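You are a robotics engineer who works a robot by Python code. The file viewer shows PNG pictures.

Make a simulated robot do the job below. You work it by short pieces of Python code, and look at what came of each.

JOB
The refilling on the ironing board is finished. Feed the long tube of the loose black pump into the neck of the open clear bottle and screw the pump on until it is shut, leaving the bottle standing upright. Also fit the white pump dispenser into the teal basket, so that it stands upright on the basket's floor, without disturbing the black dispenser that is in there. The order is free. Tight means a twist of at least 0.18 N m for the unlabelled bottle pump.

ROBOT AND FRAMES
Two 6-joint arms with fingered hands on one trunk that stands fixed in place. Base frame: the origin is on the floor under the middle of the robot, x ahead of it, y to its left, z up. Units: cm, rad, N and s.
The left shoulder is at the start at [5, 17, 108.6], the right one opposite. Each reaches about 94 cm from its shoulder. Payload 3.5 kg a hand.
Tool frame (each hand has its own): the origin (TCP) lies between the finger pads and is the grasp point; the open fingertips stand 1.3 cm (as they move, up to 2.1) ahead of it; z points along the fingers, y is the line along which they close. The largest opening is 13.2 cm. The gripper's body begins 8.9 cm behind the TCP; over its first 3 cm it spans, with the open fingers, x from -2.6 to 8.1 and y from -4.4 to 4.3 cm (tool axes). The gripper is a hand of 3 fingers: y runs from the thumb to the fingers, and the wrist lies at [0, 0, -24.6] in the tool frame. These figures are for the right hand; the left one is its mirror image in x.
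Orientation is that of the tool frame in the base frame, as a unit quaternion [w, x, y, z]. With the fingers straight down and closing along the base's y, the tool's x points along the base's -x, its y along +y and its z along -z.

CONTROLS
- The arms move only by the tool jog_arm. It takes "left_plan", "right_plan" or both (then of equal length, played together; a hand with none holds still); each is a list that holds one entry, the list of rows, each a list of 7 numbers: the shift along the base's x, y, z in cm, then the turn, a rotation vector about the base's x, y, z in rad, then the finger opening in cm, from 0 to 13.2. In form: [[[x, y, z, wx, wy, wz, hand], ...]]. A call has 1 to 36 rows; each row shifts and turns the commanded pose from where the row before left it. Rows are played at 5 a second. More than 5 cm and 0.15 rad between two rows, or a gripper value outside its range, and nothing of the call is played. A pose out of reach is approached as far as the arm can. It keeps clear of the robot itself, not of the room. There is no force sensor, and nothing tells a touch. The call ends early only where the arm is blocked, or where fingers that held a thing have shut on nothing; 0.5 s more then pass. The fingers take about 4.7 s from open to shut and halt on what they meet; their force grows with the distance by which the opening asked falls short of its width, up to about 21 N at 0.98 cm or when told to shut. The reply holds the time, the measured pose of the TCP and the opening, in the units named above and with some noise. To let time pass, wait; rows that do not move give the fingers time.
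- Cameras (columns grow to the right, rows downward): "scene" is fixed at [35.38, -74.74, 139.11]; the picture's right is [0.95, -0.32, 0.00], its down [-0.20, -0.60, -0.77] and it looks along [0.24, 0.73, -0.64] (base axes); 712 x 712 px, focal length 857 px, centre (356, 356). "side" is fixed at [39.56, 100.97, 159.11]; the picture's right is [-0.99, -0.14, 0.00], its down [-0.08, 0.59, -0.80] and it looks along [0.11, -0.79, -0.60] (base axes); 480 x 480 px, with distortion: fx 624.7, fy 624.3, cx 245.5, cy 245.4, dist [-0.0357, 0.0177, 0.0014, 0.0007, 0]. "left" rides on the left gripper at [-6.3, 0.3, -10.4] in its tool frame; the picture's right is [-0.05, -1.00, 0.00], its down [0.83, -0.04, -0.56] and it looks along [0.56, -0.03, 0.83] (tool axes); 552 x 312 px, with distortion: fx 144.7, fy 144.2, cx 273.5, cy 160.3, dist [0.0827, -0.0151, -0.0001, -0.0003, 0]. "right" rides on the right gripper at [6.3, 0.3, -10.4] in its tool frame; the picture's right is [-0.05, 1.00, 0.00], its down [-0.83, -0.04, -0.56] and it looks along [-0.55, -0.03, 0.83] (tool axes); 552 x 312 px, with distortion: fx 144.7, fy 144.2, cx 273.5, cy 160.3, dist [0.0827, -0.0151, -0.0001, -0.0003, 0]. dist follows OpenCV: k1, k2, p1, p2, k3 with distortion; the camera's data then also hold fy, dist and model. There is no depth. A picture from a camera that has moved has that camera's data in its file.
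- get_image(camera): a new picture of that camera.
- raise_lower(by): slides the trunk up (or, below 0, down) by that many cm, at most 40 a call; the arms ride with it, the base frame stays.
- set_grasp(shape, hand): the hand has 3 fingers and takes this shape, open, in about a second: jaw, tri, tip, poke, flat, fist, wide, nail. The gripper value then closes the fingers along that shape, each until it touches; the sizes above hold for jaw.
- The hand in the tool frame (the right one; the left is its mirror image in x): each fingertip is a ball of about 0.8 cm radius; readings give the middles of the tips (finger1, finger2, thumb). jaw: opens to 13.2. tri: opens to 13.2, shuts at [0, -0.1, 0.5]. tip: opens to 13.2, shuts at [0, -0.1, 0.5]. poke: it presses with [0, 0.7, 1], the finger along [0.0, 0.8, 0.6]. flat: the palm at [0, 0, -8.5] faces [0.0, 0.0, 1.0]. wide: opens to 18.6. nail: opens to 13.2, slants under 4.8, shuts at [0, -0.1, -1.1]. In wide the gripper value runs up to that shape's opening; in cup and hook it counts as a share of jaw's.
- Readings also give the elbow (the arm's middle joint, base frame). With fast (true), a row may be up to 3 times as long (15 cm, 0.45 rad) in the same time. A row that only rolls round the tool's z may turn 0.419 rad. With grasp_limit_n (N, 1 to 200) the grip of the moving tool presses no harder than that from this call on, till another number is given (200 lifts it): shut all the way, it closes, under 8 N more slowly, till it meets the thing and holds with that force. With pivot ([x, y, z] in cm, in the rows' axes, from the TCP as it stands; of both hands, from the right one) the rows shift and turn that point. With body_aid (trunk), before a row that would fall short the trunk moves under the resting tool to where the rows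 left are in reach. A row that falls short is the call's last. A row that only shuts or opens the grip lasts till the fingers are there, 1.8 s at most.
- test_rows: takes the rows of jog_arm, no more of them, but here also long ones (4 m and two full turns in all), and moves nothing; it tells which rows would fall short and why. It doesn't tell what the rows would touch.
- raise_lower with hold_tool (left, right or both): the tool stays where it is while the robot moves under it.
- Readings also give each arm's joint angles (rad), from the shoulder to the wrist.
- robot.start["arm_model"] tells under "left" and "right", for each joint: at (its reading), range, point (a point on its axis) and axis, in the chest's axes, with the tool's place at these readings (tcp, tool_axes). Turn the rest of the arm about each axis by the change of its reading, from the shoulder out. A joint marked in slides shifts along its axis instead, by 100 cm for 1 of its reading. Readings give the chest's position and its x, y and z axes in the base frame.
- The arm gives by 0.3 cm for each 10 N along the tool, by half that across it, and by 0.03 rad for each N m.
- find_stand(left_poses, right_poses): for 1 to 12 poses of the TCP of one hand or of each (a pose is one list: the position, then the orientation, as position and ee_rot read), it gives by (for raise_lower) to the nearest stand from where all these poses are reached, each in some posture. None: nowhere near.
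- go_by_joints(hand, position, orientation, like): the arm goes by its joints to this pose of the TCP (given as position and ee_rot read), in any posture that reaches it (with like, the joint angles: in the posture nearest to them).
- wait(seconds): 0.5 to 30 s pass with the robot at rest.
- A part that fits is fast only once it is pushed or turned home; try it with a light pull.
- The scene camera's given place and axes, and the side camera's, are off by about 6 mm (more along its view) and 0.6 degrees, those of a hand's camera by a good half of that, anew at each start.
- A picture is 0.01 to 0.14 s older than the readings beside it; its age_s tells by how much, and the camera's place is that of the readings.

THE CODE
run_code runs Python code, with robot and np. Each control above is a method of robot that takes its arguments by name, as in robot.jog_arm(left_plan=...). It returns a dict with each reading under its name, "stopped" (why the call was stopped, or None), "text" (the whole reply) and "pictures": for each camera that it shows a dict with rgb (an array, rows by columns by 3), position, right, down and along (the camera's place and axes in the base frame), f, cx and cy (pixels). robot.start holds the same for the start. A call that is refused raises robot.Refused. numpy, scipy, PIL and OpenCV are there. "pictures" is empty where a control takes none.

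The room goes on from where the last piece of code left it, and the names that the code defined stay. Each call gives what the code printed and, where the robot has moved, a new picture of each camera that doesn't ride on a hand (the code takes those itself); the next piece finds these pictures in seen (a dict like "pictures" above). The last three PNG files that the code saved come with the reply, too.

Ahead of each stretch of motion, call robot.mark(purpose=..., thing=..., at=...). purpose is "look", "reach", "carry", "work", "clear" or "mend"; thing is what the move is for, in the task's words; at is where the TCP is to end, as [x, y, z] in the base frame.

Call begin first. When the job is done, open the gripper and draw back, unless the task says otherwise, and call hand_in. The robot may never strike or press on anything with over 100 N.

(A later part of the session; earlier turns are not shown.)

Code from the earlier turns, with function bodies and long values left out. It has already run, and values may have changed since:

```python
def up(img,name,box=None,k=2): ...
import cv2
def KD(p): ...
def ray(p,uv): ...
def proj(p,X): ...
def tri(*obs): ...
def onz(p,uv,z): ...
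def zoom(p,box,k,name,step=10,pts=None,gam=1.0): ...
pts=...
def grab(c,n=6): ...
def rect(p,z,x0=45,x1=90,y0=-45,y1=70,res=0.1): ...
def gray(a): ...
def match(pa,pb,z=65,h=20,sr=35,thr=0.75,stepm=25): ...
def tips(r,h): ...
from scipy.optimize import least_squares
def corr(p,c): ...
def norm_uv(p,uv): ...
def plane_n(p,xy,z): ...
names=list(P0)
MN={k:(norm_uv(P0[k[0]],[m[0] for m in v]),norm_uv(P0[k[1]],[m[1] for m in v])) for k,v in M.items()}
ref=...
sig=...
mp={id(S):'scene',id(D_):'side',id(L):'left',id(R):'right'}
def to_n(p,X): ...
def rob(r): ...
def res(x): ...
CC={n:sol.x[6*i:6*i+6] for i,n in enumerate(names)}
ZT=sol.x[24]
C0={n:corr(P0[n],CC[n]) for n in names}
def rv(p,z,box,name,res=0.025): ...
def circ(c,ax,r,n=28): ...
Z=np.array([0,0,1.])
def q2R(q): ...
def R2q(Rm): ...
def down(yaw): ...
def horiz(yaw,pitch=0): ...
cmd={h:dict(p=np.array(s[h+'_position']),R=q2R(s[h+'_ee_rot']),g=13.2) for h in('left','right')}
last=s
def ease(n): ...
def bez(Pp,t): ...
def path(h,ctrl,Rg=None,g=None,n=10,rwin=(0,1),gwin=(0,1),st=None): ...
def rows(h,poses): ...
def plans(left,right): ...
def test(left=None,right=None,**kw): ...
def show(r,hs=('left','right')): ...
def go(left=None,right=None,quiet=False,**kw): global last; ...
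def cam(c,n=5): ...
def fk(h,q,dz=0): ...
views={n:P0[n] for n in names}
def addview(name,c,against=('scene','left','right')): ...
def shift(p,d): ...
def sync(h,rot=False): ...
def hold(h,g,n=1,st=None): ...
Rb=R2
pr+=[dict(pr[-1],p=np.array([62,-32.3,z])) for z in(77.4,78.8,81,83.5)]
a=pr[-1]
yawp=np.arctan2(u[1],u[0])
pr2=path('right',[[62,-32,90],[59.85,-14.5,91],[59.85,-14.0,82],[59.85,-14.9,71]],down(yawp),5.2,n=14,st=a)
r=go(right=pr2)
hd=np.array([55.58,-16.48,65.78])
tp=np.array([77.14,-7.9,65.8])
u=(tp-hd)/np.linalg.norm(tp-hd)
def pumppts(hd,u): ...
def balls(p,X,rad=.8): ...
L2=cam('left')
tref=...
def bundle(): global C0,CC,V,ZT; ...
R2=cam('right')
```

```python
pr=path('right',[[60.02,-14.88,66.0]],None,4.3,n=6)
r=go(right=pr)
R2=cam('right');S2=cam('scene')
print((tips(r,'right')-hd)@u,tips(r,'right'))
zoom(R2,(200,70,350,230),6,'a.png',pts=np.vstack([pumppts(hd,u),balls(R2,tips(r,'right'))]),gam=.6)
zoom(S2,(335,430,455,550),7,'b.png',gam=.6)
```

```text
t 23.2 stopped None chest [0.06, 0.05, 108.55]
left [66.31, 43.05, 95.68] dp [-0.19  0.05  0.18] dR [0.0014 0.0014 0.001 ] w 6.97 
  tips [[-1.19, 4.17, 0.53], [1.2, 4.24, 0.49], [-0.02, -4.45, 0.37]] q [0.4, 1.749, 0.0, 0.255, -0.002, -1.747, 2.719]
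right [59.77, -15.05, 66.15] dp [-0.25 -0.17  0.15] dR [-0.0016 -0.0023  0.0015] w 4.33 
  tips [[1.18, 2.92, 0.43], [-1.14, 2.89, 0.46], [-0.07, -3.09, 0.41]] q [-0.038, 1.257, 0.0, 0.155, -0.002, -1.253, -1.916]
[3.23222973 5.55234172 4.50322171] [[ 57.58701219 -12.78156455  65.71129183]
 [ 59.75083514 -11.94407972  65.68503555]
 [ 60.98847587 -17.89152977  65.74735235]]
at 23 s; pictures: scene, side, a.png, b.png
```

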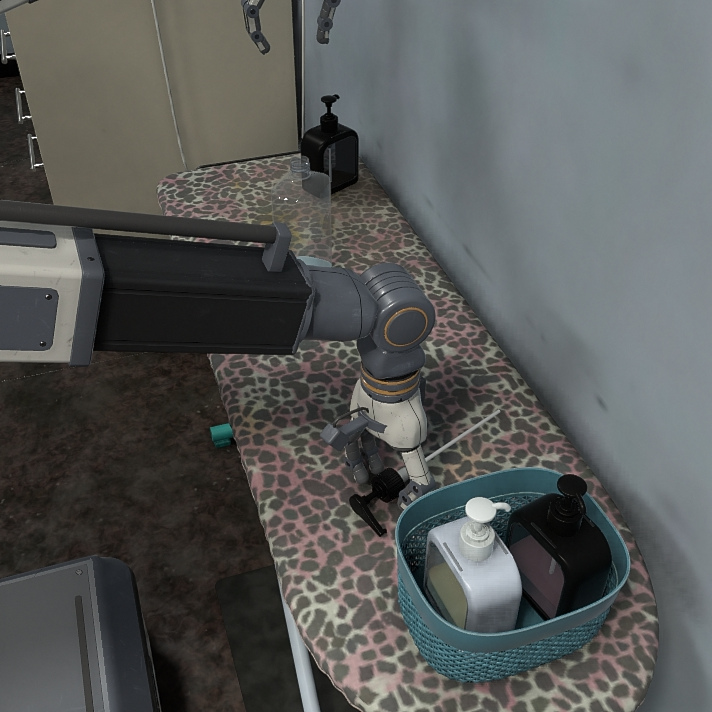

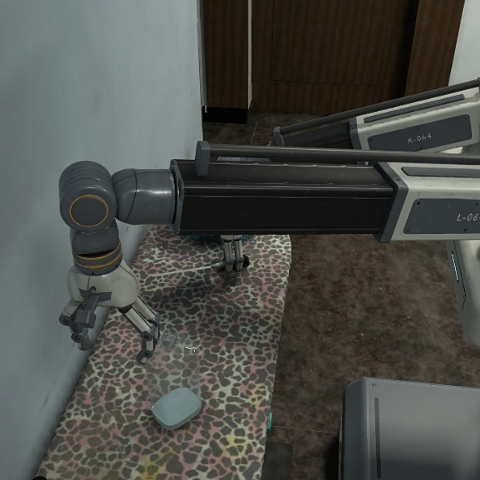

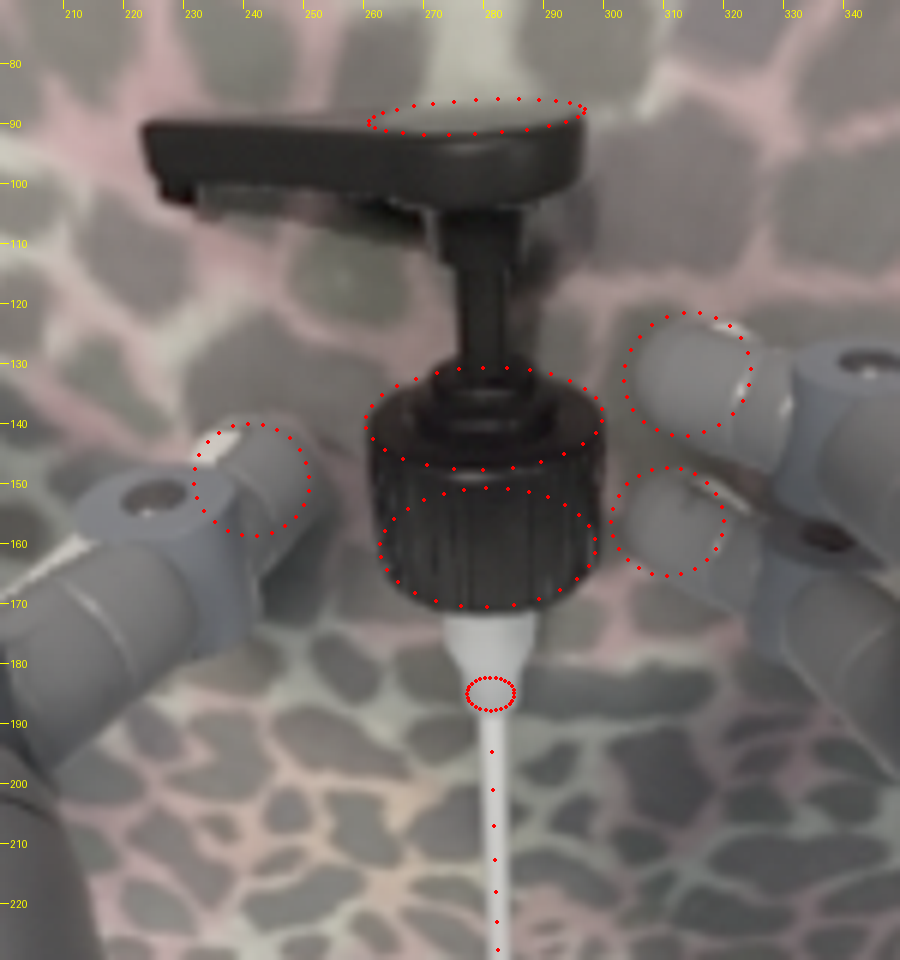

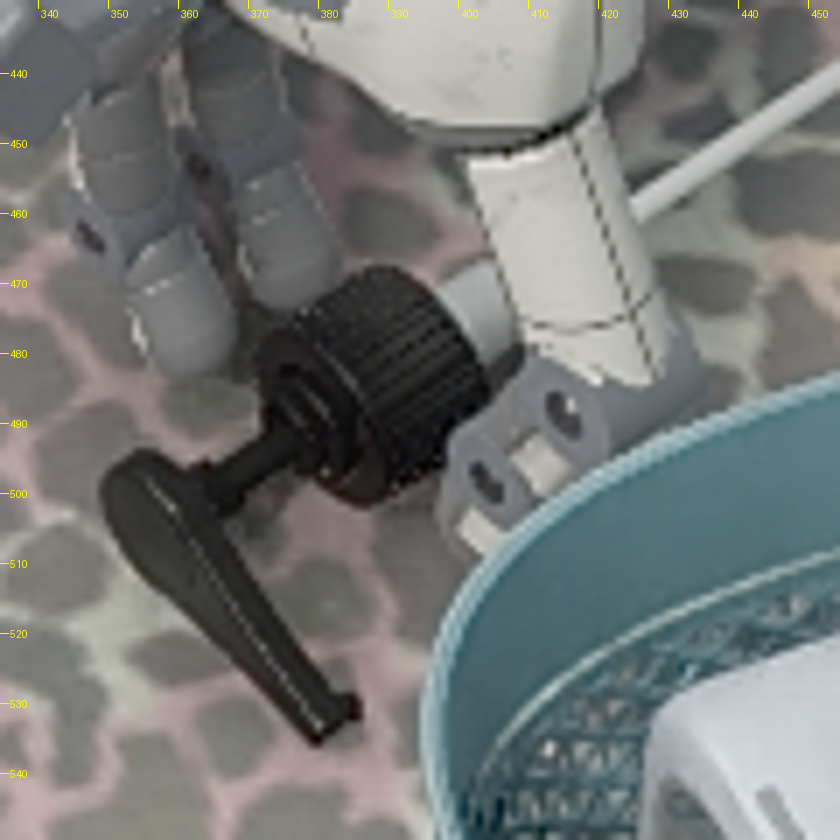

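```python
pr=path('right',[cmd['right']['p']+u*.27+[-.03,.07,-.15]],None,3.7,n=2);pr+=hold('right',1.8,2,pr[-1])
r=go(right=pr,grasp_limit_n=12)
R2=cam('right');S2=cam('scene')
print((tips(r,'right')-hd)@u,tips(r,'right'))
zoom(R2,(200,70,350,280),5,'a.png',pts=np.vstack([pumppts(hd,u),balls(R2,tips(r,'right'))]),gam=.6)
zoom(S2,(335,390,515,550),6,'b.png',gam=.6,pts=pumppts(hd,u))
```

```text
t 24.8 stopped None chest [0.06, 0.05, 108.55]
left [66.31, 43.05, 95.68] dp [-0.19  0.05  0.18] dR [0.0014 0.0014 0.001 ] w 6.97 
  tips [[-1.19, 4.17, 0.53], [1.2, 4.24, 0.49], [-0.02, -4.45, 0.37]] q [0.4, 1.749, 0.0, 0.255, -0.002, -1.747, 2.719]
right [59.97, -14.57, 66.06] dp [-0.27  0.14  0.21] dR [-0.0016 -0.0023  0.0015] w 2.97 
  tips [[1.18, 2.24, 0.51], [-1.15, 2.17, 0.48], [-0.03, -2.11, 0.32]] q [-0.042, 1.257, 0.0, 0.157, -0.002, -1.253, -1.911]
[3.59789652 5.92810453 4.82296037] [[ 58.04083902 -12.93261477  65.54288539]
 [ 60.22871965 -12.12841805  65.57673843]
 [ 60.78561273 -16.51703522  65.74499251]]
at 25 s; pictures: scene, side, a.png, b.png
```

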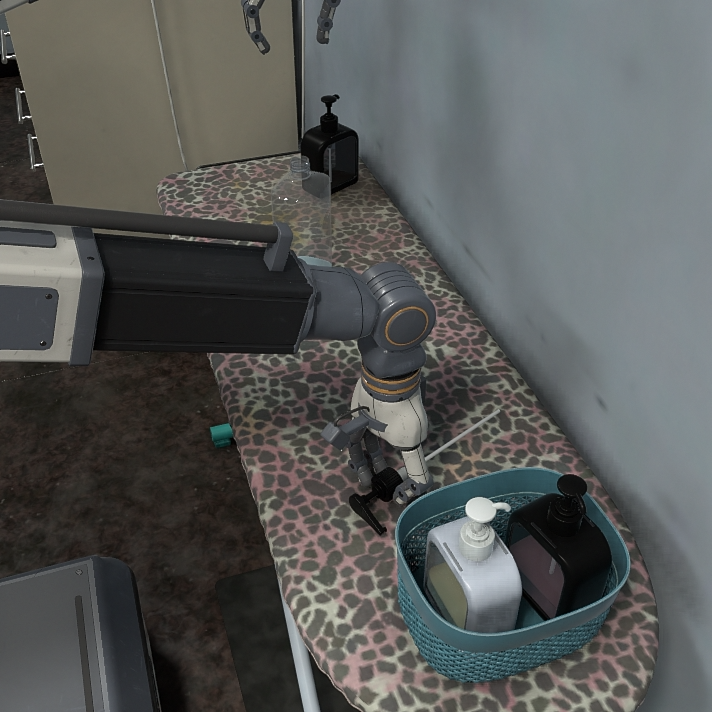

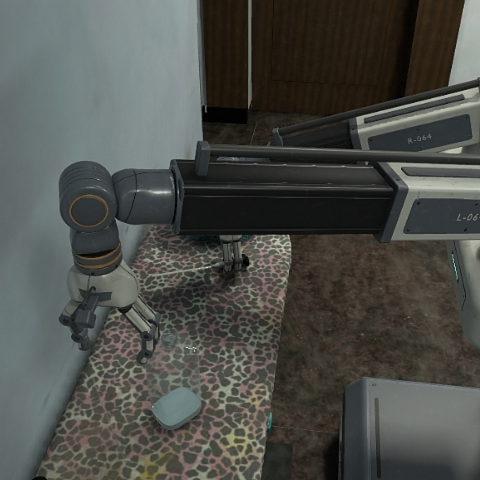

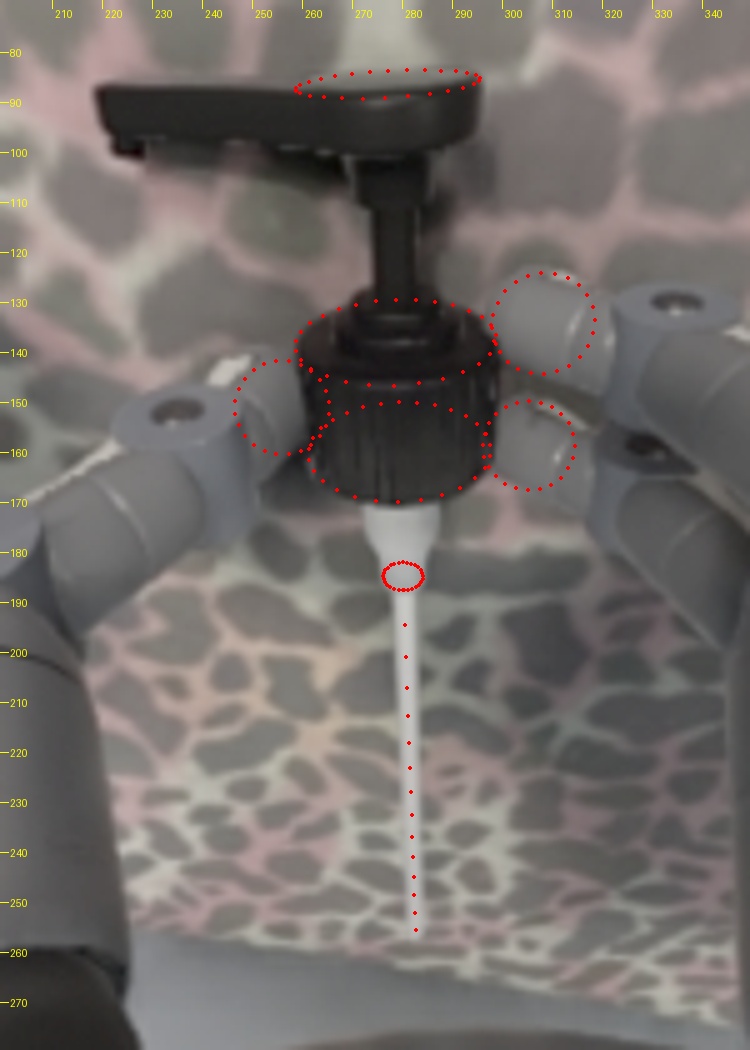

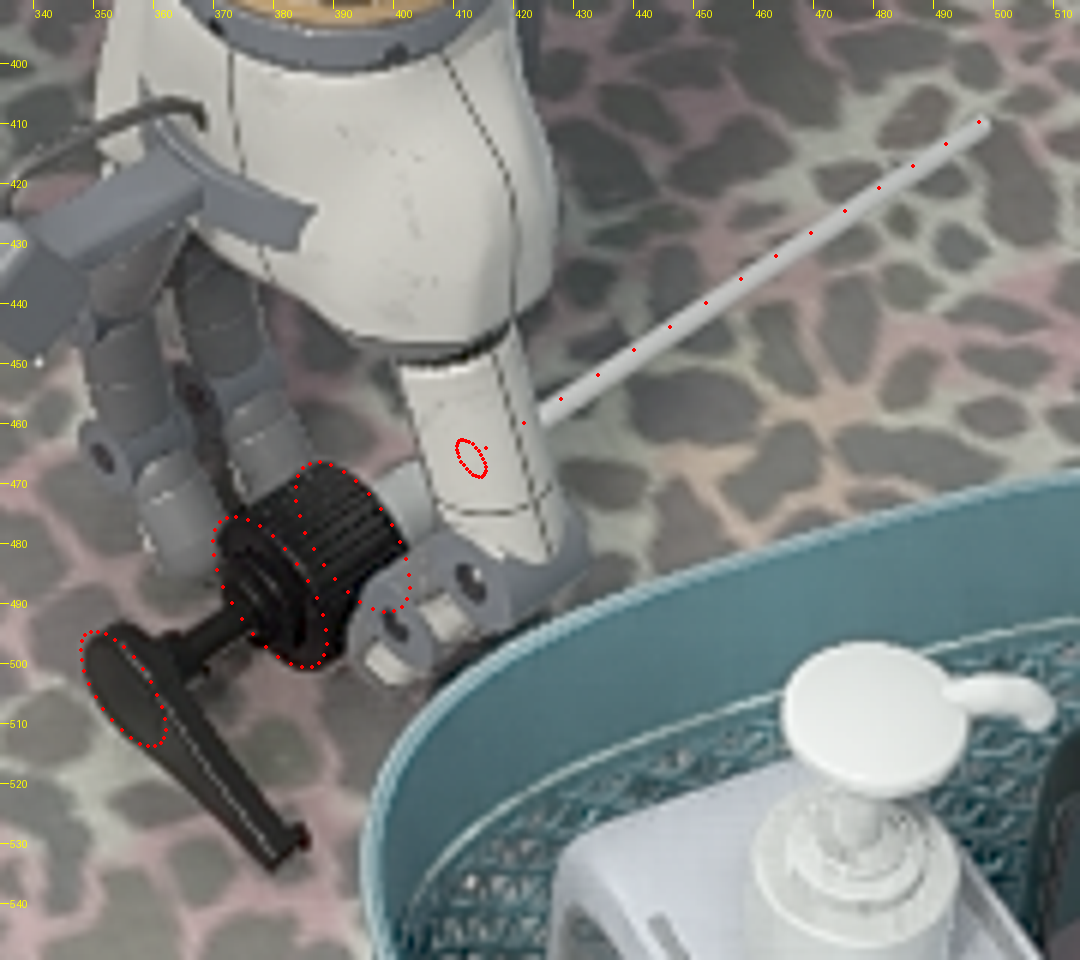

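```python
def ik(h,p,Rm,q0):
    idx=[0,1,3,4,5,6];q0=np.array(q0,float)
    def f(x):
        q=q0.copy();q[idx]=x;a,b=fk(h,q);return np.r_[(a-p)/30,(b*Rm.inv()).as_rotvec()]
    q=q0.copy();q[idx]=least_squares(f,q0[idx]).x;return q
NK=np.array([62.9,28.72,84.2]);YB=0.88
tipT=np.array([-18.5,0,.35])
Rg=horiz(YB);pg=NK+[0,0,2.5]-Rg.apply(tipT)
n=34
pr=path('right',[[60.0,-14.3,90],[58,-12,106],[60,15,107.5],pg],Rg,None,n=n)
y0=yawp+np.pi
sm=lambda t:(lambda t:.5*t+.5*t*t*(3-2*t))(np.clip(t,0,1))
for i,q in enumerate(pr):
    t=(i+1)/n
    q['R']=horiz(y0+(YB-y0)*sm((t-.12)/.85),np.pi/2*(1-sm((t-.3)/.68)))
q=last['right_joint angles']
for a in pr:
    q=ik('right',a['p'],a['R'],q);print(a['p'].round(1),'tip',(a['p']+a['R'].apply(tipT)).round(1),'wr',(a['p']+a['R'].apply([0,0,-24.6])).round(0),q.round(2))
test(right=pr)
```

```text
[ 60.2 -14.7  66.2] tip [77.4 -7.8 65.9] wr [ 60. -15.  91.] [-0.04  1.26  0.    0.16  0.   -1.26 -1.91]
[ 60.2 -14.7  67.4] tip [77.4 -7.8 67. ] wr [ 60. -15.  92.] [-0.04  1.28  0.    0.16  0.   -1.28 -1.91]
[ 60.2 -14.6  69.3] tip [77.4 -7.8 68.9] wr [ 60. -15.  94.] [-0.04  1.31  0.    0.15  0.   -1.31 -1.91]
[ 60.1 -14.5  71.5] tip [77.3 -7.7 71.2] wr [ 60. -15.  96.] [-0.05  1.35  0.    0.15  0.   -1.35 -1.91]
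[ 60.1 -14.4  73.8] tip [77.6 -8.4 73.5] wr [ 60. -14.  98.] [-0.05  1.39  0.    0.14  0.   -1.39 -1.86]
[ 60.  -14.3  76.1] tip [77.8 -9.2 75.7] wr [ 60. -14. 101.] [-0.05  1.43  0.    0.14  0.   -1.43 -1.8 ]
[ 60.  -14.   78.3] tip [ 78.1 -10.2  78. ] wr [ 60. -14. 103.] [-0.06  1.47  0.    0.13  0.   -1.47 -1.73]
[ 59.9 -13.7  80.6] tip [ 78.2 -11.2  80.2] wr [ 60. -14. 105.] [-0.06  1.51  0.    0.13  0.   -1.51 -1.65]
[ 59.8 -13.3  82.8] tip [ 78.3 -12.3  82.5] wr [ 60. -13. 107.] [-0.07  1.55  0.    0.13  0.   -1.55 -1.56]
[ 59.7 -12.8  85.1] tip [ 78.2 -13.5  84.7] wr [ 60. -13. 110.] [-0.08  1.59  0.    0.13  0.   -1.59 -1.46]
[ 59.6 -12.2  87.2] tip [ 78.  -14.5  86.3] wr [ 60. -12. 112.] [-0.09  1.63  0.    0.14  0.01 -1.66 -1.36]
[ 59.6 -11.4  89.4] tip [ 77.5 -15.5  87.6] wr [ 61. -12. 114.] [-0.09  1.67  0.    0.15  0.02 -1.74 -1.25]
[ 59.5 -10.5  91.5] tip [ 76.8 -16.4  88.8] wr [ 62. -12. 116.] [-0.1   1.7   0.    0.16  0.05 -1.81 -1.14]
[59.4 -9.4 93.4] tip [ 75.9 -17.   89.7] wr [ 64. -11. 118.] [-0.1   1.72  0.    0.18  0.1  -1.88 -1.02]
[59.4 -8.1 95.3] tip [ 74.7 -17.3  90.4] wr [ 65. -11. 119.] [-0.1   1.75  0.    0.19  0.16 -1.94 -0.89]
[59.4 -6.6 97. ] tip [ 73.3 -17.2  90.9] wr [ 66. -11. 120.] [-0.09  1.76  0.    0.2   0.24 -1.99 -0.75]
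[59.4 -5.  98.6] tip [ 71.6 -16.7  91.2] wr [ 66. -12. 121.] [-0.09  1.78  0.    0.21  0.33 -2.02 -0.61]
[ 59.4  -3.2 100. ] tip [ 69.8 -15.8  91.3] wr [ 67. -12. 122.] [-0.08  1.78  0.    0.21  0.43 -2.03 -0.46]
[ 59.5  -1.3 101.2] tip [ 68.  -14.3  91.2] wr [ 67. -12. 122.] [-0.08  1.79  0.    0.21  0.54 -2.01 -0.32]
[ 59.6   0.7 102.3] tip [ 66.1 -12.4  91. ] wr [ 66. -12. 122.] [-0.08  1.79  0.    0.21  0.64 -1.97 -0.18]
[ 59.7   2.8 103.2] tip [ 64.4 -10.   90.7] wr [ 65. -12. 122.] [-0.08  1.78  0.    0.2   0.74 -1.91 -0.06]
[ 59.8   5.  103.9] tip [62.8 -7.2 90.4] wr [ 64. -12. 121.] [-0.08  1.78  0.    0.19  0.83 -1.83  0.04]
[ 60.    7.2 104.6] tip [61.5 -4.1 90. ] wr [ 62. -12. 120.] [-0.09  1.77  0.    0.17  0.9  -1.72  0.13]
[ 60.2   9.4 105. ] tip [60.4 -0.7 89.5] wr [ 61. -11. 119.] [-0.11  1.75  0.    0.15  0.97 -1.6   0.2 ]
[ 60.4  11.6 105.4] tip [59.7  2.8 89.1] wr [ 59. -10. 118.] [-0.14  1.73  0.    0.13  1.03 -1.47  0.25]
[ 60.6  13.9 105.7] tip [59.3  6.5 88.8] wr [ 57.  -8. 116.] [-0.17  1.71  0.    0.11  1.07 -1.32  0.28]
[ 60.9  16.1 105.8] tip [59.2 10.2 88.4] wr [ 55.  -6. 114.] [-0.22  1.69  0.    0.09  1.12 -1.16  0.3 ]
[ 61.1  18.4 105.9] tip [59.4 13.8 88.1] wr [ 53.  -4. 113.] [-0.27  1.66  0.    0.08  1.17 -1.    0.3 ]
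[ 61.4  20.6 105.9] tip [59.8 17.3 87.8] wr [ 51.  -1. 111.] [-0.33  1.63  0.    0.07  1.22 -0.84  0.28]
[ 61.7  22.9 105.8] tip [60.5 20.7 87.5] wr [ 50.   2. 110.] [-0.4   1.59  0.    0.07  1.29 -0.68  0.23]
[ 62.1  25.1 105.6] tip [61.2 23.9 87.2] wr [ 49.   5. 108.] [-0.46  1.56  0.    0.07  1.39 -0.53  0.15]
[ 62.4  27.  105.4] tip [62.  26.5 86.9] wr [ 48.   7. 107.] [-0.52  1.53  0.    0.07  1.53 -0.41  0.02]
[ 62.6  28.1 105.3] tip [62.7 28.2 86.8] wr [ 47.   9. 106.] [-0.56  1.51  0.    0.08  1.72 -0.33 -0.16]
[ 62.7  28.5 105.2] tip [62.9 28.7 86.7] wr [ 47.   9. 105.] [-0.56  1.5   0.    0.08  1.77 -0.32 -0.21]
right_plan 34 max step 2.28 0.141
right hand would fall short: row 17 (row 17: joint 5 at its end (1 is at the shoulder); short by 0.9 cm and 0.052 rad; another posture of the arm reaches the last pose; with body_aid the robot looks for a place from which the rows are in reach)
right fingertips at the last pose, as now bent (base frame): [[64.5, 27.5, 106.6], [64.5, 27.5, 104.2], [61.0, 30.1, 105.4]]
at 25 s; pictures: scene, side
```

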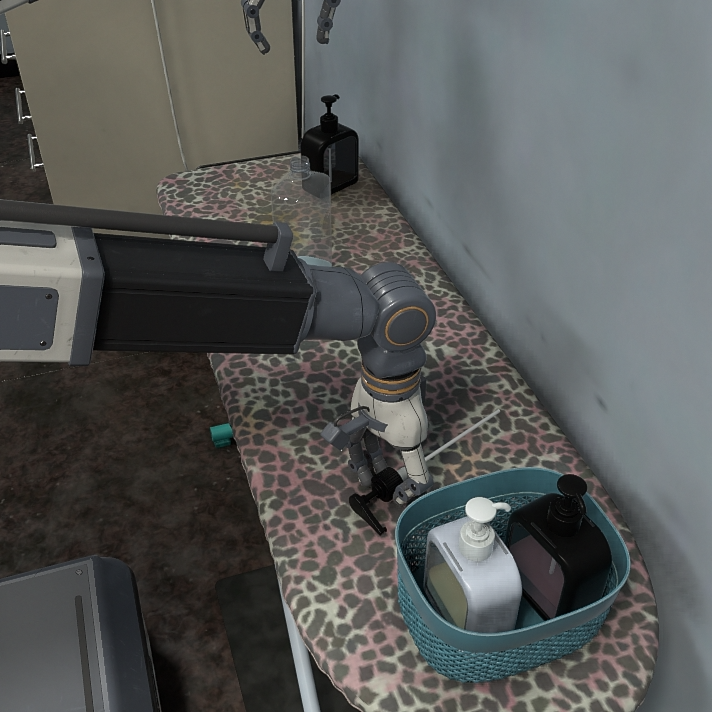

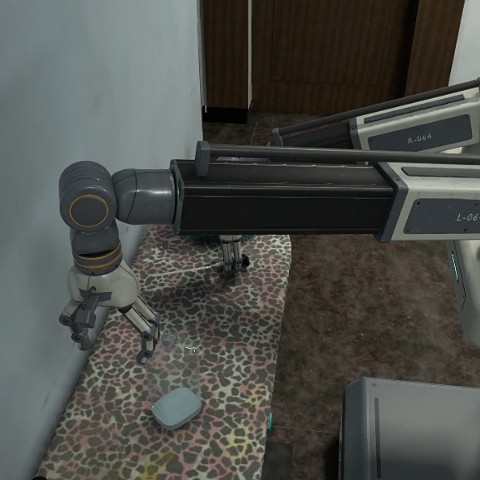

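```python
pr=path('right',[[60.0,-14.3,90],[58,-12,106],[60,15,107.5],pg],Rg,None,n=31,rwin=(.15,1))
q=last['right_joint angles']
for a in pr:
    q=ik('right',a['p'],a['R'],q);print(a['p'].round(1),'tip',(a['p']+a['R'].apply(tipT)).round(1),'wr',(a['p']+a['R'].apply([0,0,-24.6])).round(0),q.round(2))
test(right=pr)
```

```text
[ 60.2 -14.7  66.3] tip [77.4 -7.8 65.9] wr [ 60. -15.  91.] [-0.04  1.26  0.    0.16  0.   -1.26 -1.91]
[ 60.2 -14.7  67.5] tip [77.4 -7.8 67.2] wr [ 60. -15.  92.] [-0.04  1.28  0.    0.16  0.   -1.28 -1.91]
[ 60.2 -14.6  69.6] tip [77.4 -7.7 69.3] wr [ 60. -15.  94.] [-0.04  1.32  0.    0.15  0.   -1.32 -1.91]
[ 60.1 -14.5  72.1] tip [77.3 -7.6 71.8] wr [ 60. -15.  97.] [-0.05  1.36  0.    0.14  0.   -1.36 -1.91]
[ 60.1 -14.4  74.7] tip [77.2 -7.5 74.3] wr [ 60. -14.  99.] [-0.05  1.4   0.    0.14  0.   -1.4  -1.9 ]
[ 60.  -14.2  77.2] tip [77.3 -7.7 76.7] wr [ 60. -15. 102.] [-0.04  1.45  0.    0.14  0.02 -1.46 -1.89]
[ 59.9 -13.9  79.7] tip [77.7 -8.8 78.7] wr [ 61. -16. 104.] [-0.02  1.49  0.    0.15  0.09 -1.55 -1.83]
[ 59.8 -13.5  82.2] tip [77.9 -9.8 80.6] wr [ 62. -18. 106.] [ 0.01  1.53  0.    0.15  0.17 -1.63 -1.77]
[ 59.7 -12.9  84.6] tip [ 78.  -10.6  82.4] wr [ 63. -19. 108.] [ 0.03  1.57  0.    0.16  0.24 -1.7  -1.7 ]
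[ 59.6 -12.3  87. ] tip [ 77.9 -11.2  84. ] wr [ 63. -20. 110.] [ 0.05  1.6   0.    0.17  0.32 -1.77 -1.61]
[ 59.6 -11.4  89.4] tip [ 77.7 -11.6  85.5] wr [ 64. -21. 112.] [ 0.07  1.62  0.    0.17  0.4  -1.82 -1.52]
[ 59.5 -10.4  91.7] tip [ 77.3 -11.8  86.9] wr [ 64. -22. 113.] [ 0.08  1.65  0.    0.17  0.49 -1.86 -1.42]
[59.4 -9.1 93.9] tip [ 76.8 -11.6  88. ] wr [ 64. -22. 114.] [ 0.09  1.66  0.    0.17  0.58 -1.88 -1.31]
[59.4 -7.6 95.9] tip [ 76.2 -11.   89. ] wr [ 64. -23. 115.] [ 0.09  1.68  0.    0.17  0.67 -1.89 -1.19]
[59.4 -5.9 97.8] tip [ 75.5 -10.2  89.8] wr [ 63. -22. 116.] [ 0.09  1.69  0.    0.17  0.76 -1.88 -1.08]
[59.4 -4.  99.4] tip [74.8 -9.  90.3] wr [ 63. -22. 116.] [ 0.09  1.7   0.    0.16  0.84 -1.85 -0.96]
[ 59.5  -1.9 100.8] tip [73.9 -7.5 90.7] wr [ 62. -21. 116.] [ 0.07  1.7   0.    0.16  0.93 -1.81 -0.85]
[ 59.6   0.3 102.1] tip [73.  -5.7 90.8] wr [ 61. -20. 116.] [ 0.06  1.7   0.    0.15  1.   -1.75 -0.74]
[ 59.7   2.6 103.1] tip [72.  -3.6 90.8] wr [ 60. -19. 115.] [ 0.03  1.69  0.    0.14  1.07 -1.68 -0.64]
[ 59.8   4.9 103.9] tip [71.  -1.3 90.6] wr [ 59. -17. 115.] [ 0.    1.68  0.    0.13  1.13 -1.6  -0.55]
[ 60.    7.4 104.6] tip [70.   1.2 90.3] wr [ 58. -15. 114.] [-0.03  1.67  0.    0.11  1.18 -1.5  -0.47]
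[ 60.2   9.8 105.1] tip [69.   3.8 90. ] wr [ 57. -13. 113.] [-0.07  1.65  0.    0.1   1.23 -1.39 -0.4 ]
[ 60.4  12.3 105.5] tip [68.   6.7 89.6] wr [ 55. -11. 112.] [-0.12  1.63  0.    0.09  1.28 -1.27 -0.33]
[ 60.7  14.8 105.8] tip [67.   9.8 89.1] wr [ 54.  -8. 111.] [-0.17  1.61  0.    0.08  1.32 -1.14 -0.27]
[ 61.   17.3 105.9] tip [66.1 12.9 88.6] wr [ 53.  -6. 110.] [-0.24  1.59  0.    0.07  1.37 -1.   -0.22]
[ 61.3  19.8 105.9] tip [65.2 16.3 88.2] wr [ 51.  -3. 109.] [-0.3   1.57  0.    0.07  1.42 -0.86 -0.17]
[ 61.6  22.3 105.9] tip [64.4 19.7 87.7] wr [ 50.   1. 108.] [-0.37  1.55  0.    0.06  1.48 -0.7  -0.14]
[ 62.   24.8 105.7] tip [63.7 23.3 87.3] wr [ 49.   4. 107.] [-0.45  1.53  0.    0.07  1.56 -0.55 -0.13]
[ 62.4  26.8 105.4] tip [63.2 26.3 87. ] wr [ 48.   7. 106.] [-0.51  1.51  0.    0.07  1.66 -0.42 -0.16]
[ 62.6  28.  105.3] tip [63.  28.1 86.8] wr [ 47.   9. 105.] [-0.55  1.51  0.    0.08  1.74 -0.35 -0.2 ]
[ 62.7  28.5 105.2] tip [62.9 28.7 86.7] wr [ 47.   9. 105.] [-0.56  1.5   0.    0.08  1.77 -0.32 -0.21]
right_plan 31 max step 2.52 0.117
every row is in reach
right fingertips at the last pose, as now bent (base frame): [[64.5, 27.5, 106.6], [64.5, 27.5, 104.2], [61.0, 30.1, 105.4]]
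at 25 s; pictures: scene, side
```

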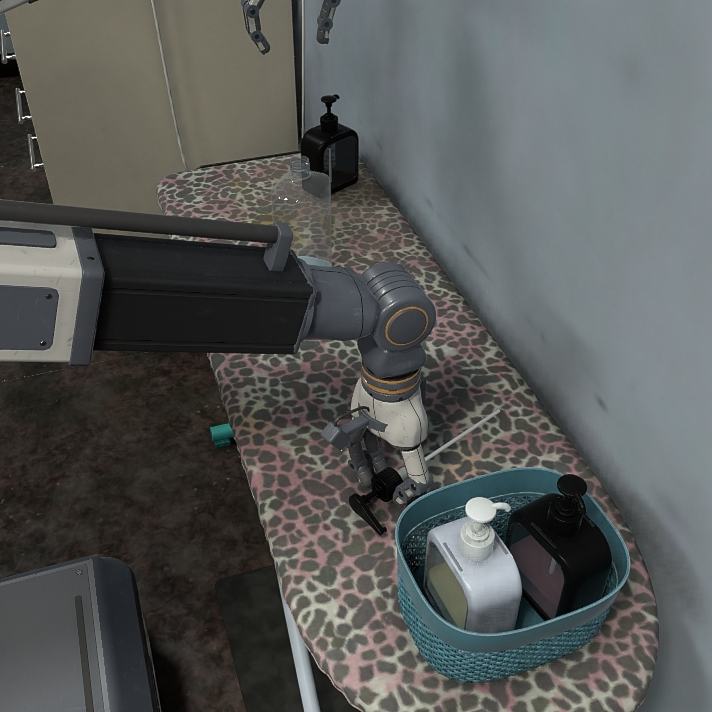

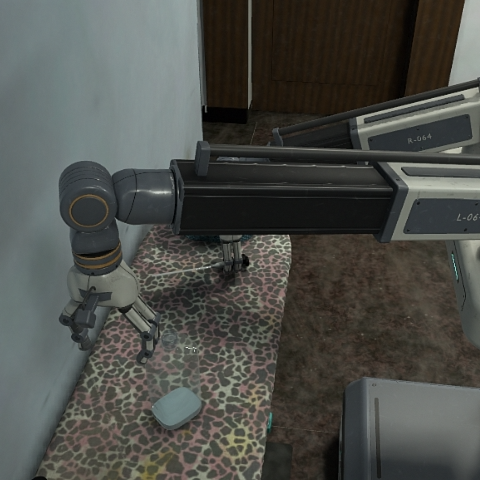

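```python
robot.mark(purpose='carry',thing='loose black pump',at=[float(v) for v in pg])
r=go(right=pr)
def look():
    global Rr,Ll,Ss,Dd
    Rr,Ll,Ss,Dd=cam('right'),cam('left'),cam('scene'),cam('side')
look()
def tool(h): return np.array(last[h+'_position']),q2R(last[h+'_ee_rot'])
p,Rm=tool('right')
neckpts=lambda: np.vstack([circ(NK,Z,1.3),circ(NK-[0,0,2.05],Z,1.35)])
w=np.vstack([pumppts(p+Rm.apply([4.7,0,.35]),Rm.apply([-1,0,0])),neckpts()])
zoom(Rr,(200,70,350,312),4,'a.png',pts=w,gam=.7)
zoom(Ss,(250,0,350,200),6,'b.png',gam=.7,pts=w)
zoom(Dd,(120,220,220,370),7,'c.png',gam=.7,pts=w)
```

```text
t 32.1 stopped None chest [0.04, 0.03, 108.53]
left [66.39, 43.04, 95.72] dp [-0.11  0.04  0.22] dR [0.0014 0.0014 0.001 ] w 6.97 
  tips [[-1.19, 4.17, 0.53], [1.2, 4.24, 0.49], [-0.02, -4.45, 0.37]] q [0.4, 1.749, 0.0, 0.255, -0.002, -1.747, 2.719]
right [62.68, 28.48, 105.4] dp [0.   0.03 0.2 ] dR [-0.0032  0.0001  0.0024] w 2.91 
  tips [[1.18, 2.24, 0.51], [-1.15, 2.17, 0.48], [0.07, -2.17, 0.28]] q [-0.562, 1.51, 0.0, 0.075, 1.74, -0.323, -0.183]
at 32 s; pictures: scene, side, a.png, b.png, c.png
```

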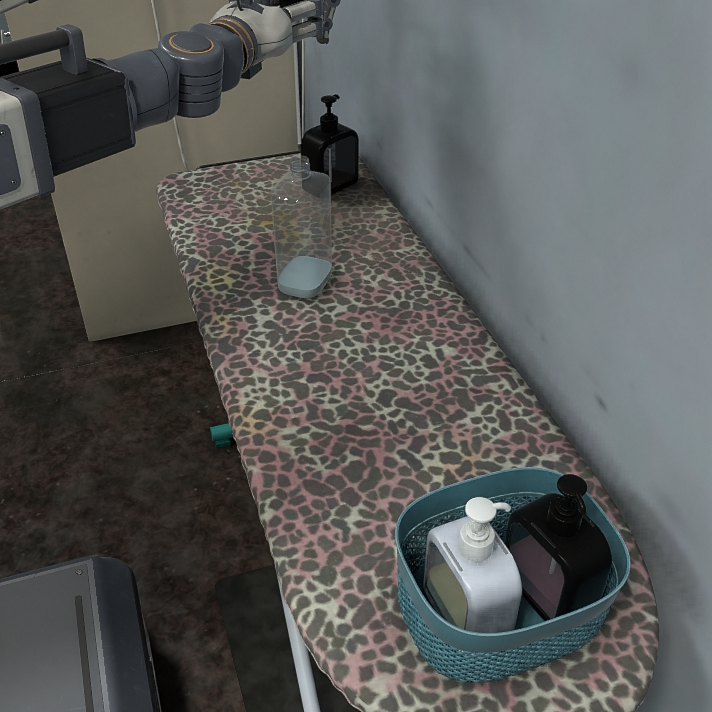

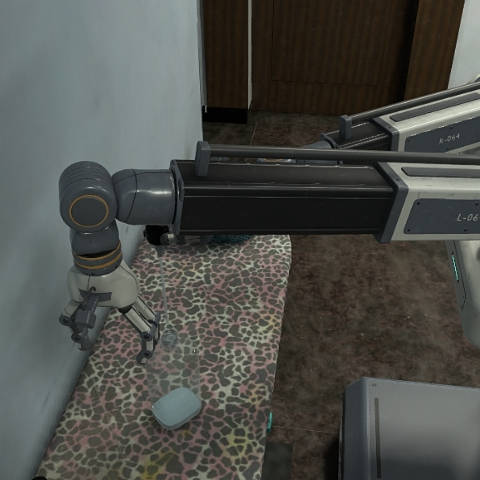

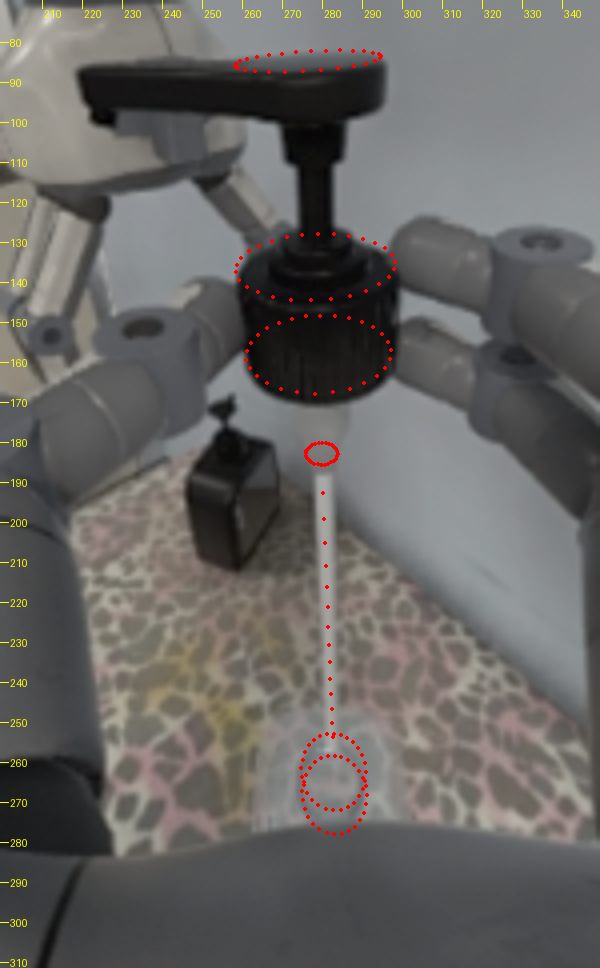

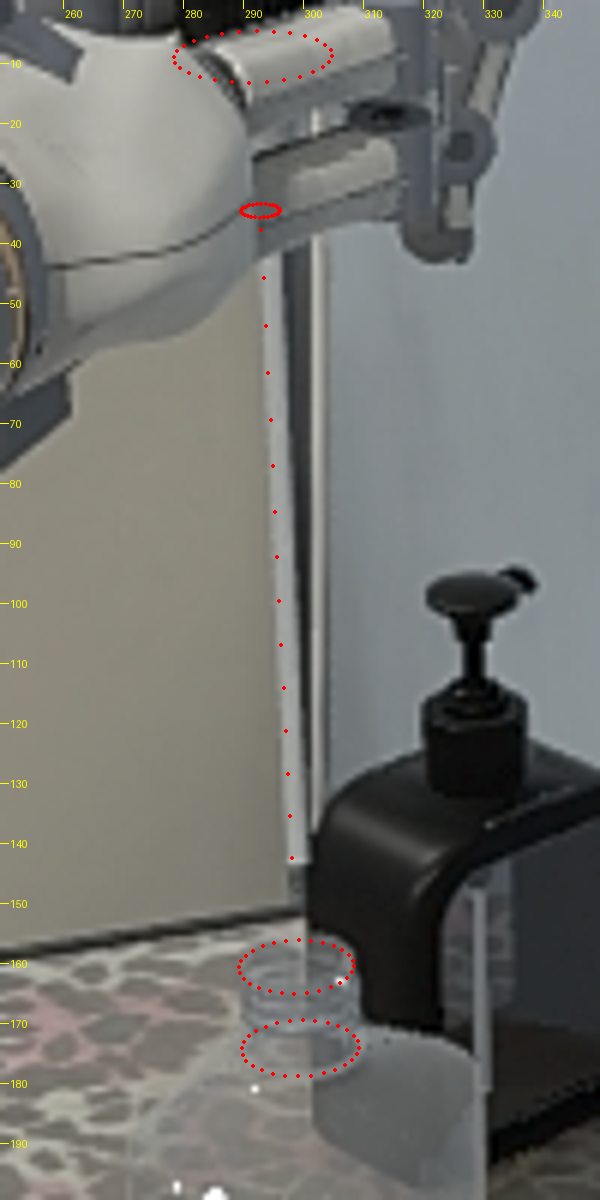

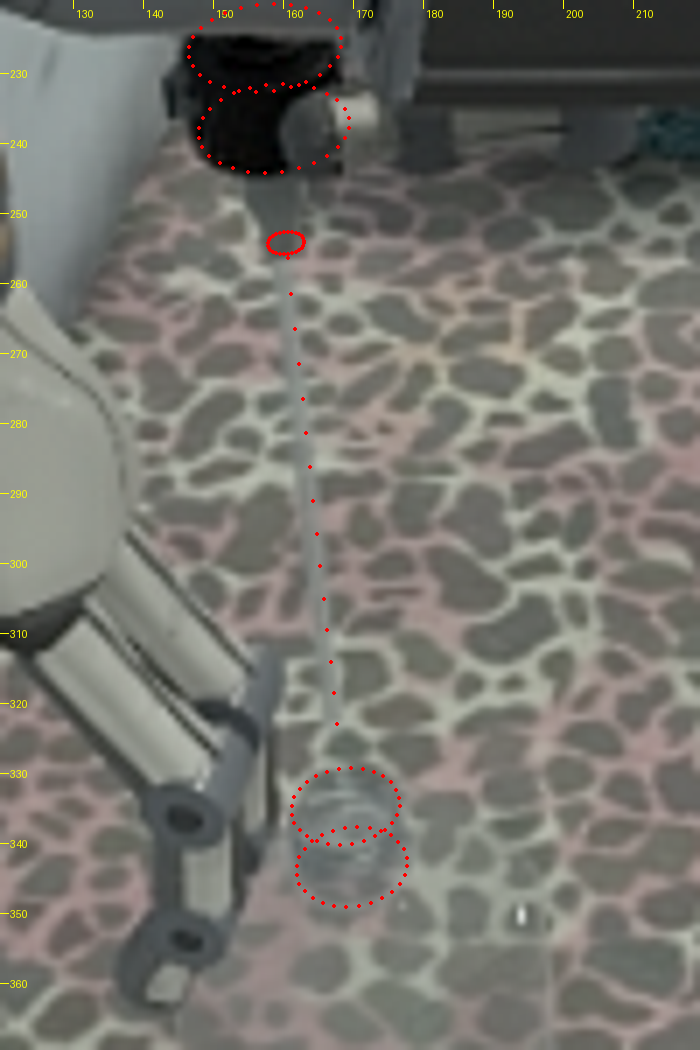

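```python
tg=pg*[1,1,0]+[-.03,0,86.6]
robot.mark(purpose='work',thing='long tube of the black pump into the neck of the clear bottle',at=[float(v) for v in tg])
pr=path('right',[tg],None,None,n=16)
r=go(right=pr)
look()
p,Rm=tool('right')
w=np.vstack([pumppts(p+Rm.apply([4.55,0.03,.35]),Rm.apply([-1,0,0])),neckpts()])
zoom(Rr,(220,110,340,260),7,'a.png',pts=w,gam=.7)
zoom(Ss,(265,105,340,200),10,'b.png',gam=.7,pts=w)
zoom(Dd,(135,295,205,365),12,'c.png',gam=.7,pts=w)
```

```text
t 35.6 stopped None chest [0.04, 0.03, 108.53]
left [66.39, 43.04, 95.71] dp [-0.11  0.04  0.21] dR [0.0014 0.0014 0.001 ] w 6.97 
  tips [[-1.19, 4.17, 0.53], [1.2, 4.24, 0.49], [-0.02, -4.45, 0.37]] q [0.4, 1.749, 0.0, 0.255, -0.002, -1.747, 2.719]
right [62.63, 28.56, 86.86] dp [-0.02  0.11  0.26] dR [-0.0063  0.0001 -0.0008] w 2.91 
  tips [[1.18, 2.24, 0.51], [-1.15, 2.17, 0.48], [0.07, -2.17, 0.28]] q [-0.562, 1.161, 0.0, 0.119, 2.449, -0.511, -0.949]
at 36 s; pictures: scene, side, a.png, b.png, c.png
```

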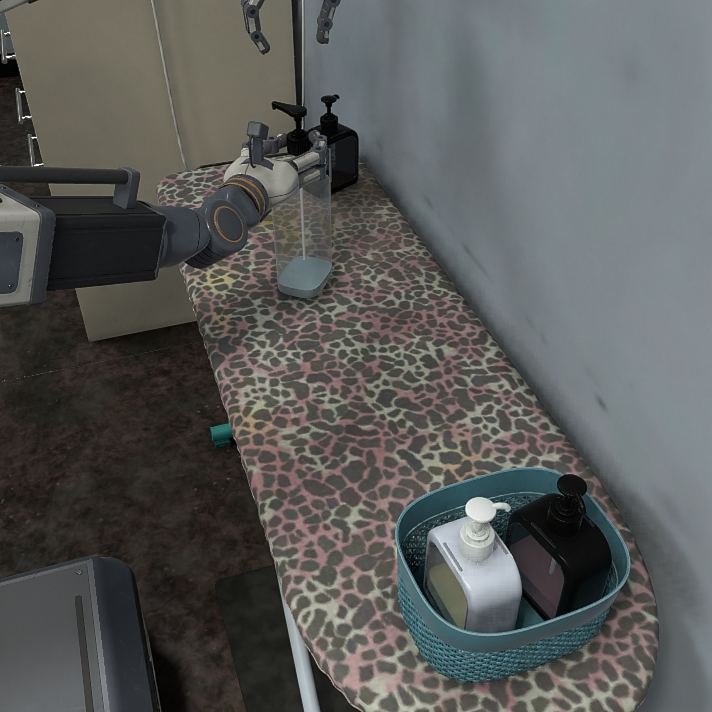

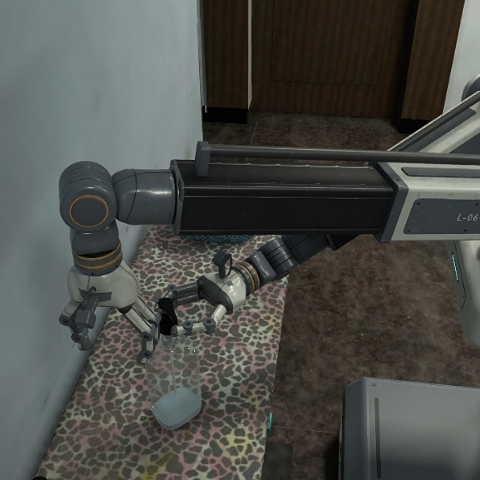

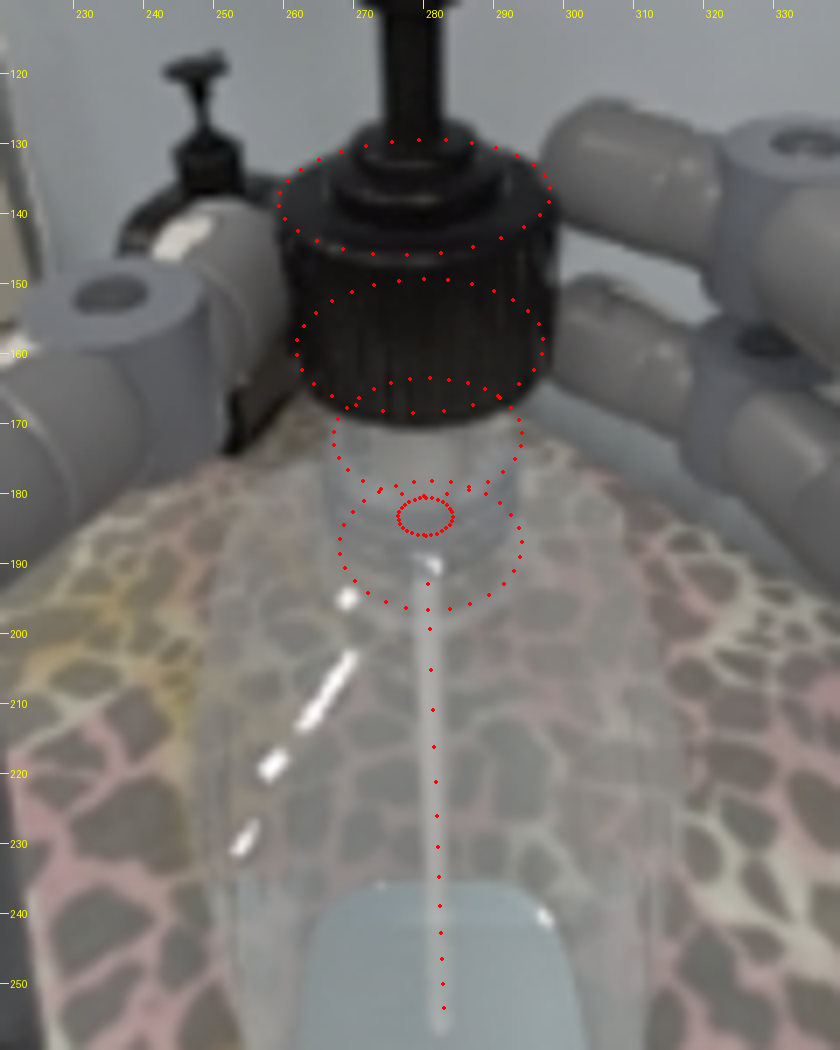

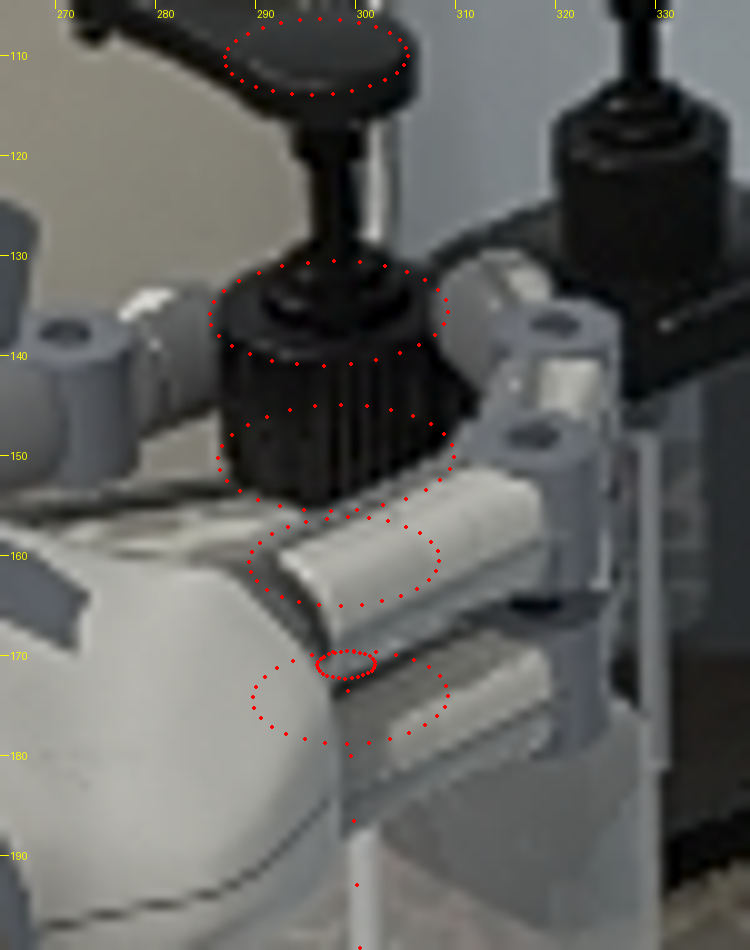

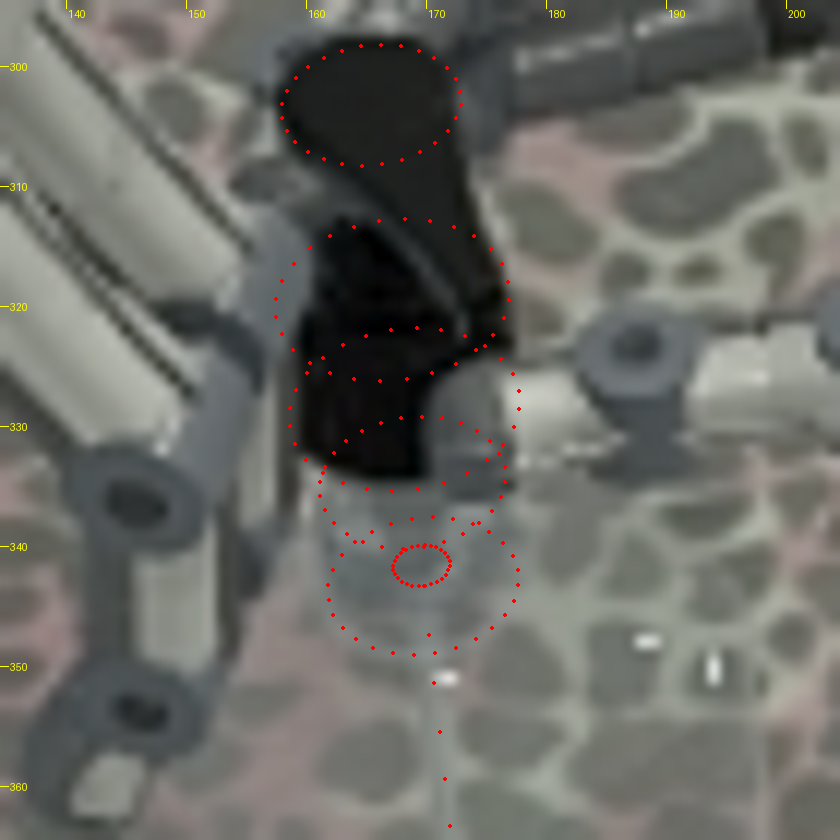

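```python
def off(a,b,box,sr=8):
    g=lambda p:np.minimum(cv2.cvtColor(p['rgb'],cv2.COLOR_RGB2GRAY).astype(np.float32),90)
    A,B=g(a),g(b);x0,y0,x1,y1=box
    m=cv2.matchTemplate(B[y0-sr:y1+sr,x0-sr:x1+sr],A[y0:y1,x0:x1],cv2.TM_CCOEFF_NORMED);i,j=np.unravel_index(m.argmax(),m.shape)
    if i in(0,2*sr) or j in(0,2*sr): return np.array([j-sr,i-sr,m.max()])
    return np.array([j-sr+.5*(m[i,j-1]-m[i,j+1])/(m[i,j-1]-2*m[i,j]+m[i,j+1]),i-sr+.5*(m[i-1,j]-m[i+1,j])/(m[i-1,j]-2*m[i,j]+m[i+1,j]),m.max()]).round(2)
Rref=Rr
r=go(right=path('right',[tg+[-.03,0,-1.9]],n=5),quiet=True)
for k in range(4):
    Rr=cam('right',3);o=off(Rref,Rr,(255,78,302,125));print(last['right_position'],cmd['right']['p'].round(2),last['right_fingertips'],o)
    if abs(o[1])>.6 or abs(o[0])>1.2 or last['right_position'][2]-cmd['right']['p'][2]>.5 or k==3: break
    r=go(right=path('right',[cmd['right']['p']+[0,0,-.35]],n=1),quiet=True)
look()
p,Rm=tool('right')
w=np.vstack([pumppts(p+Rm.apply([4.55,0.03,.35]),Rm.apply([-1,0,0])),neckpts()])
zoom(Rr,(210,70,340,270),6,'a.png',pts=w,gam=.7)
zoom(Ll,(200,120,310,230),9,'b.png',gam=.7)
zoom(Dd,(135,295,205,365),12,'c.png',gam=.7,pts=w)
```

```text
[62.53, 28.51, 84.8] [62.62 28.45 84.7 ] [[1.18, 2.24, 0.51], [-1.15, 2.17, 0.48], [0.07, -2.17, 0.28]] [0.   0.01 1.  ]
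[62.4, 28.46, 84.57] [62.62 28.45 84.35] [[1.18, 2.24, 0.51], [-1.15, 2.17, 0.48], [0.07, -2.17, 0.28]] [0.   0.01 1.  ]
[62.58, 28.6, 84.23] [62.62 28.45 84.  ] [[1.18, 2.24, 0.51], [-1.15, 2.17, 0.48], [0.07, -2.17, 0.28]] [0.02 0.03 1.  ]
[62.5, 28.44, 84.06] [62.62 28.45 83.65] [[1.18, 2.24, 0.51], [-1.15, 2.17, 0.48], [0.07, -2.17, 0.28]] [-0.02 -0.98  1.  ]
at 39 s; pictures: scene, side, a.png, b.png, c.png
```

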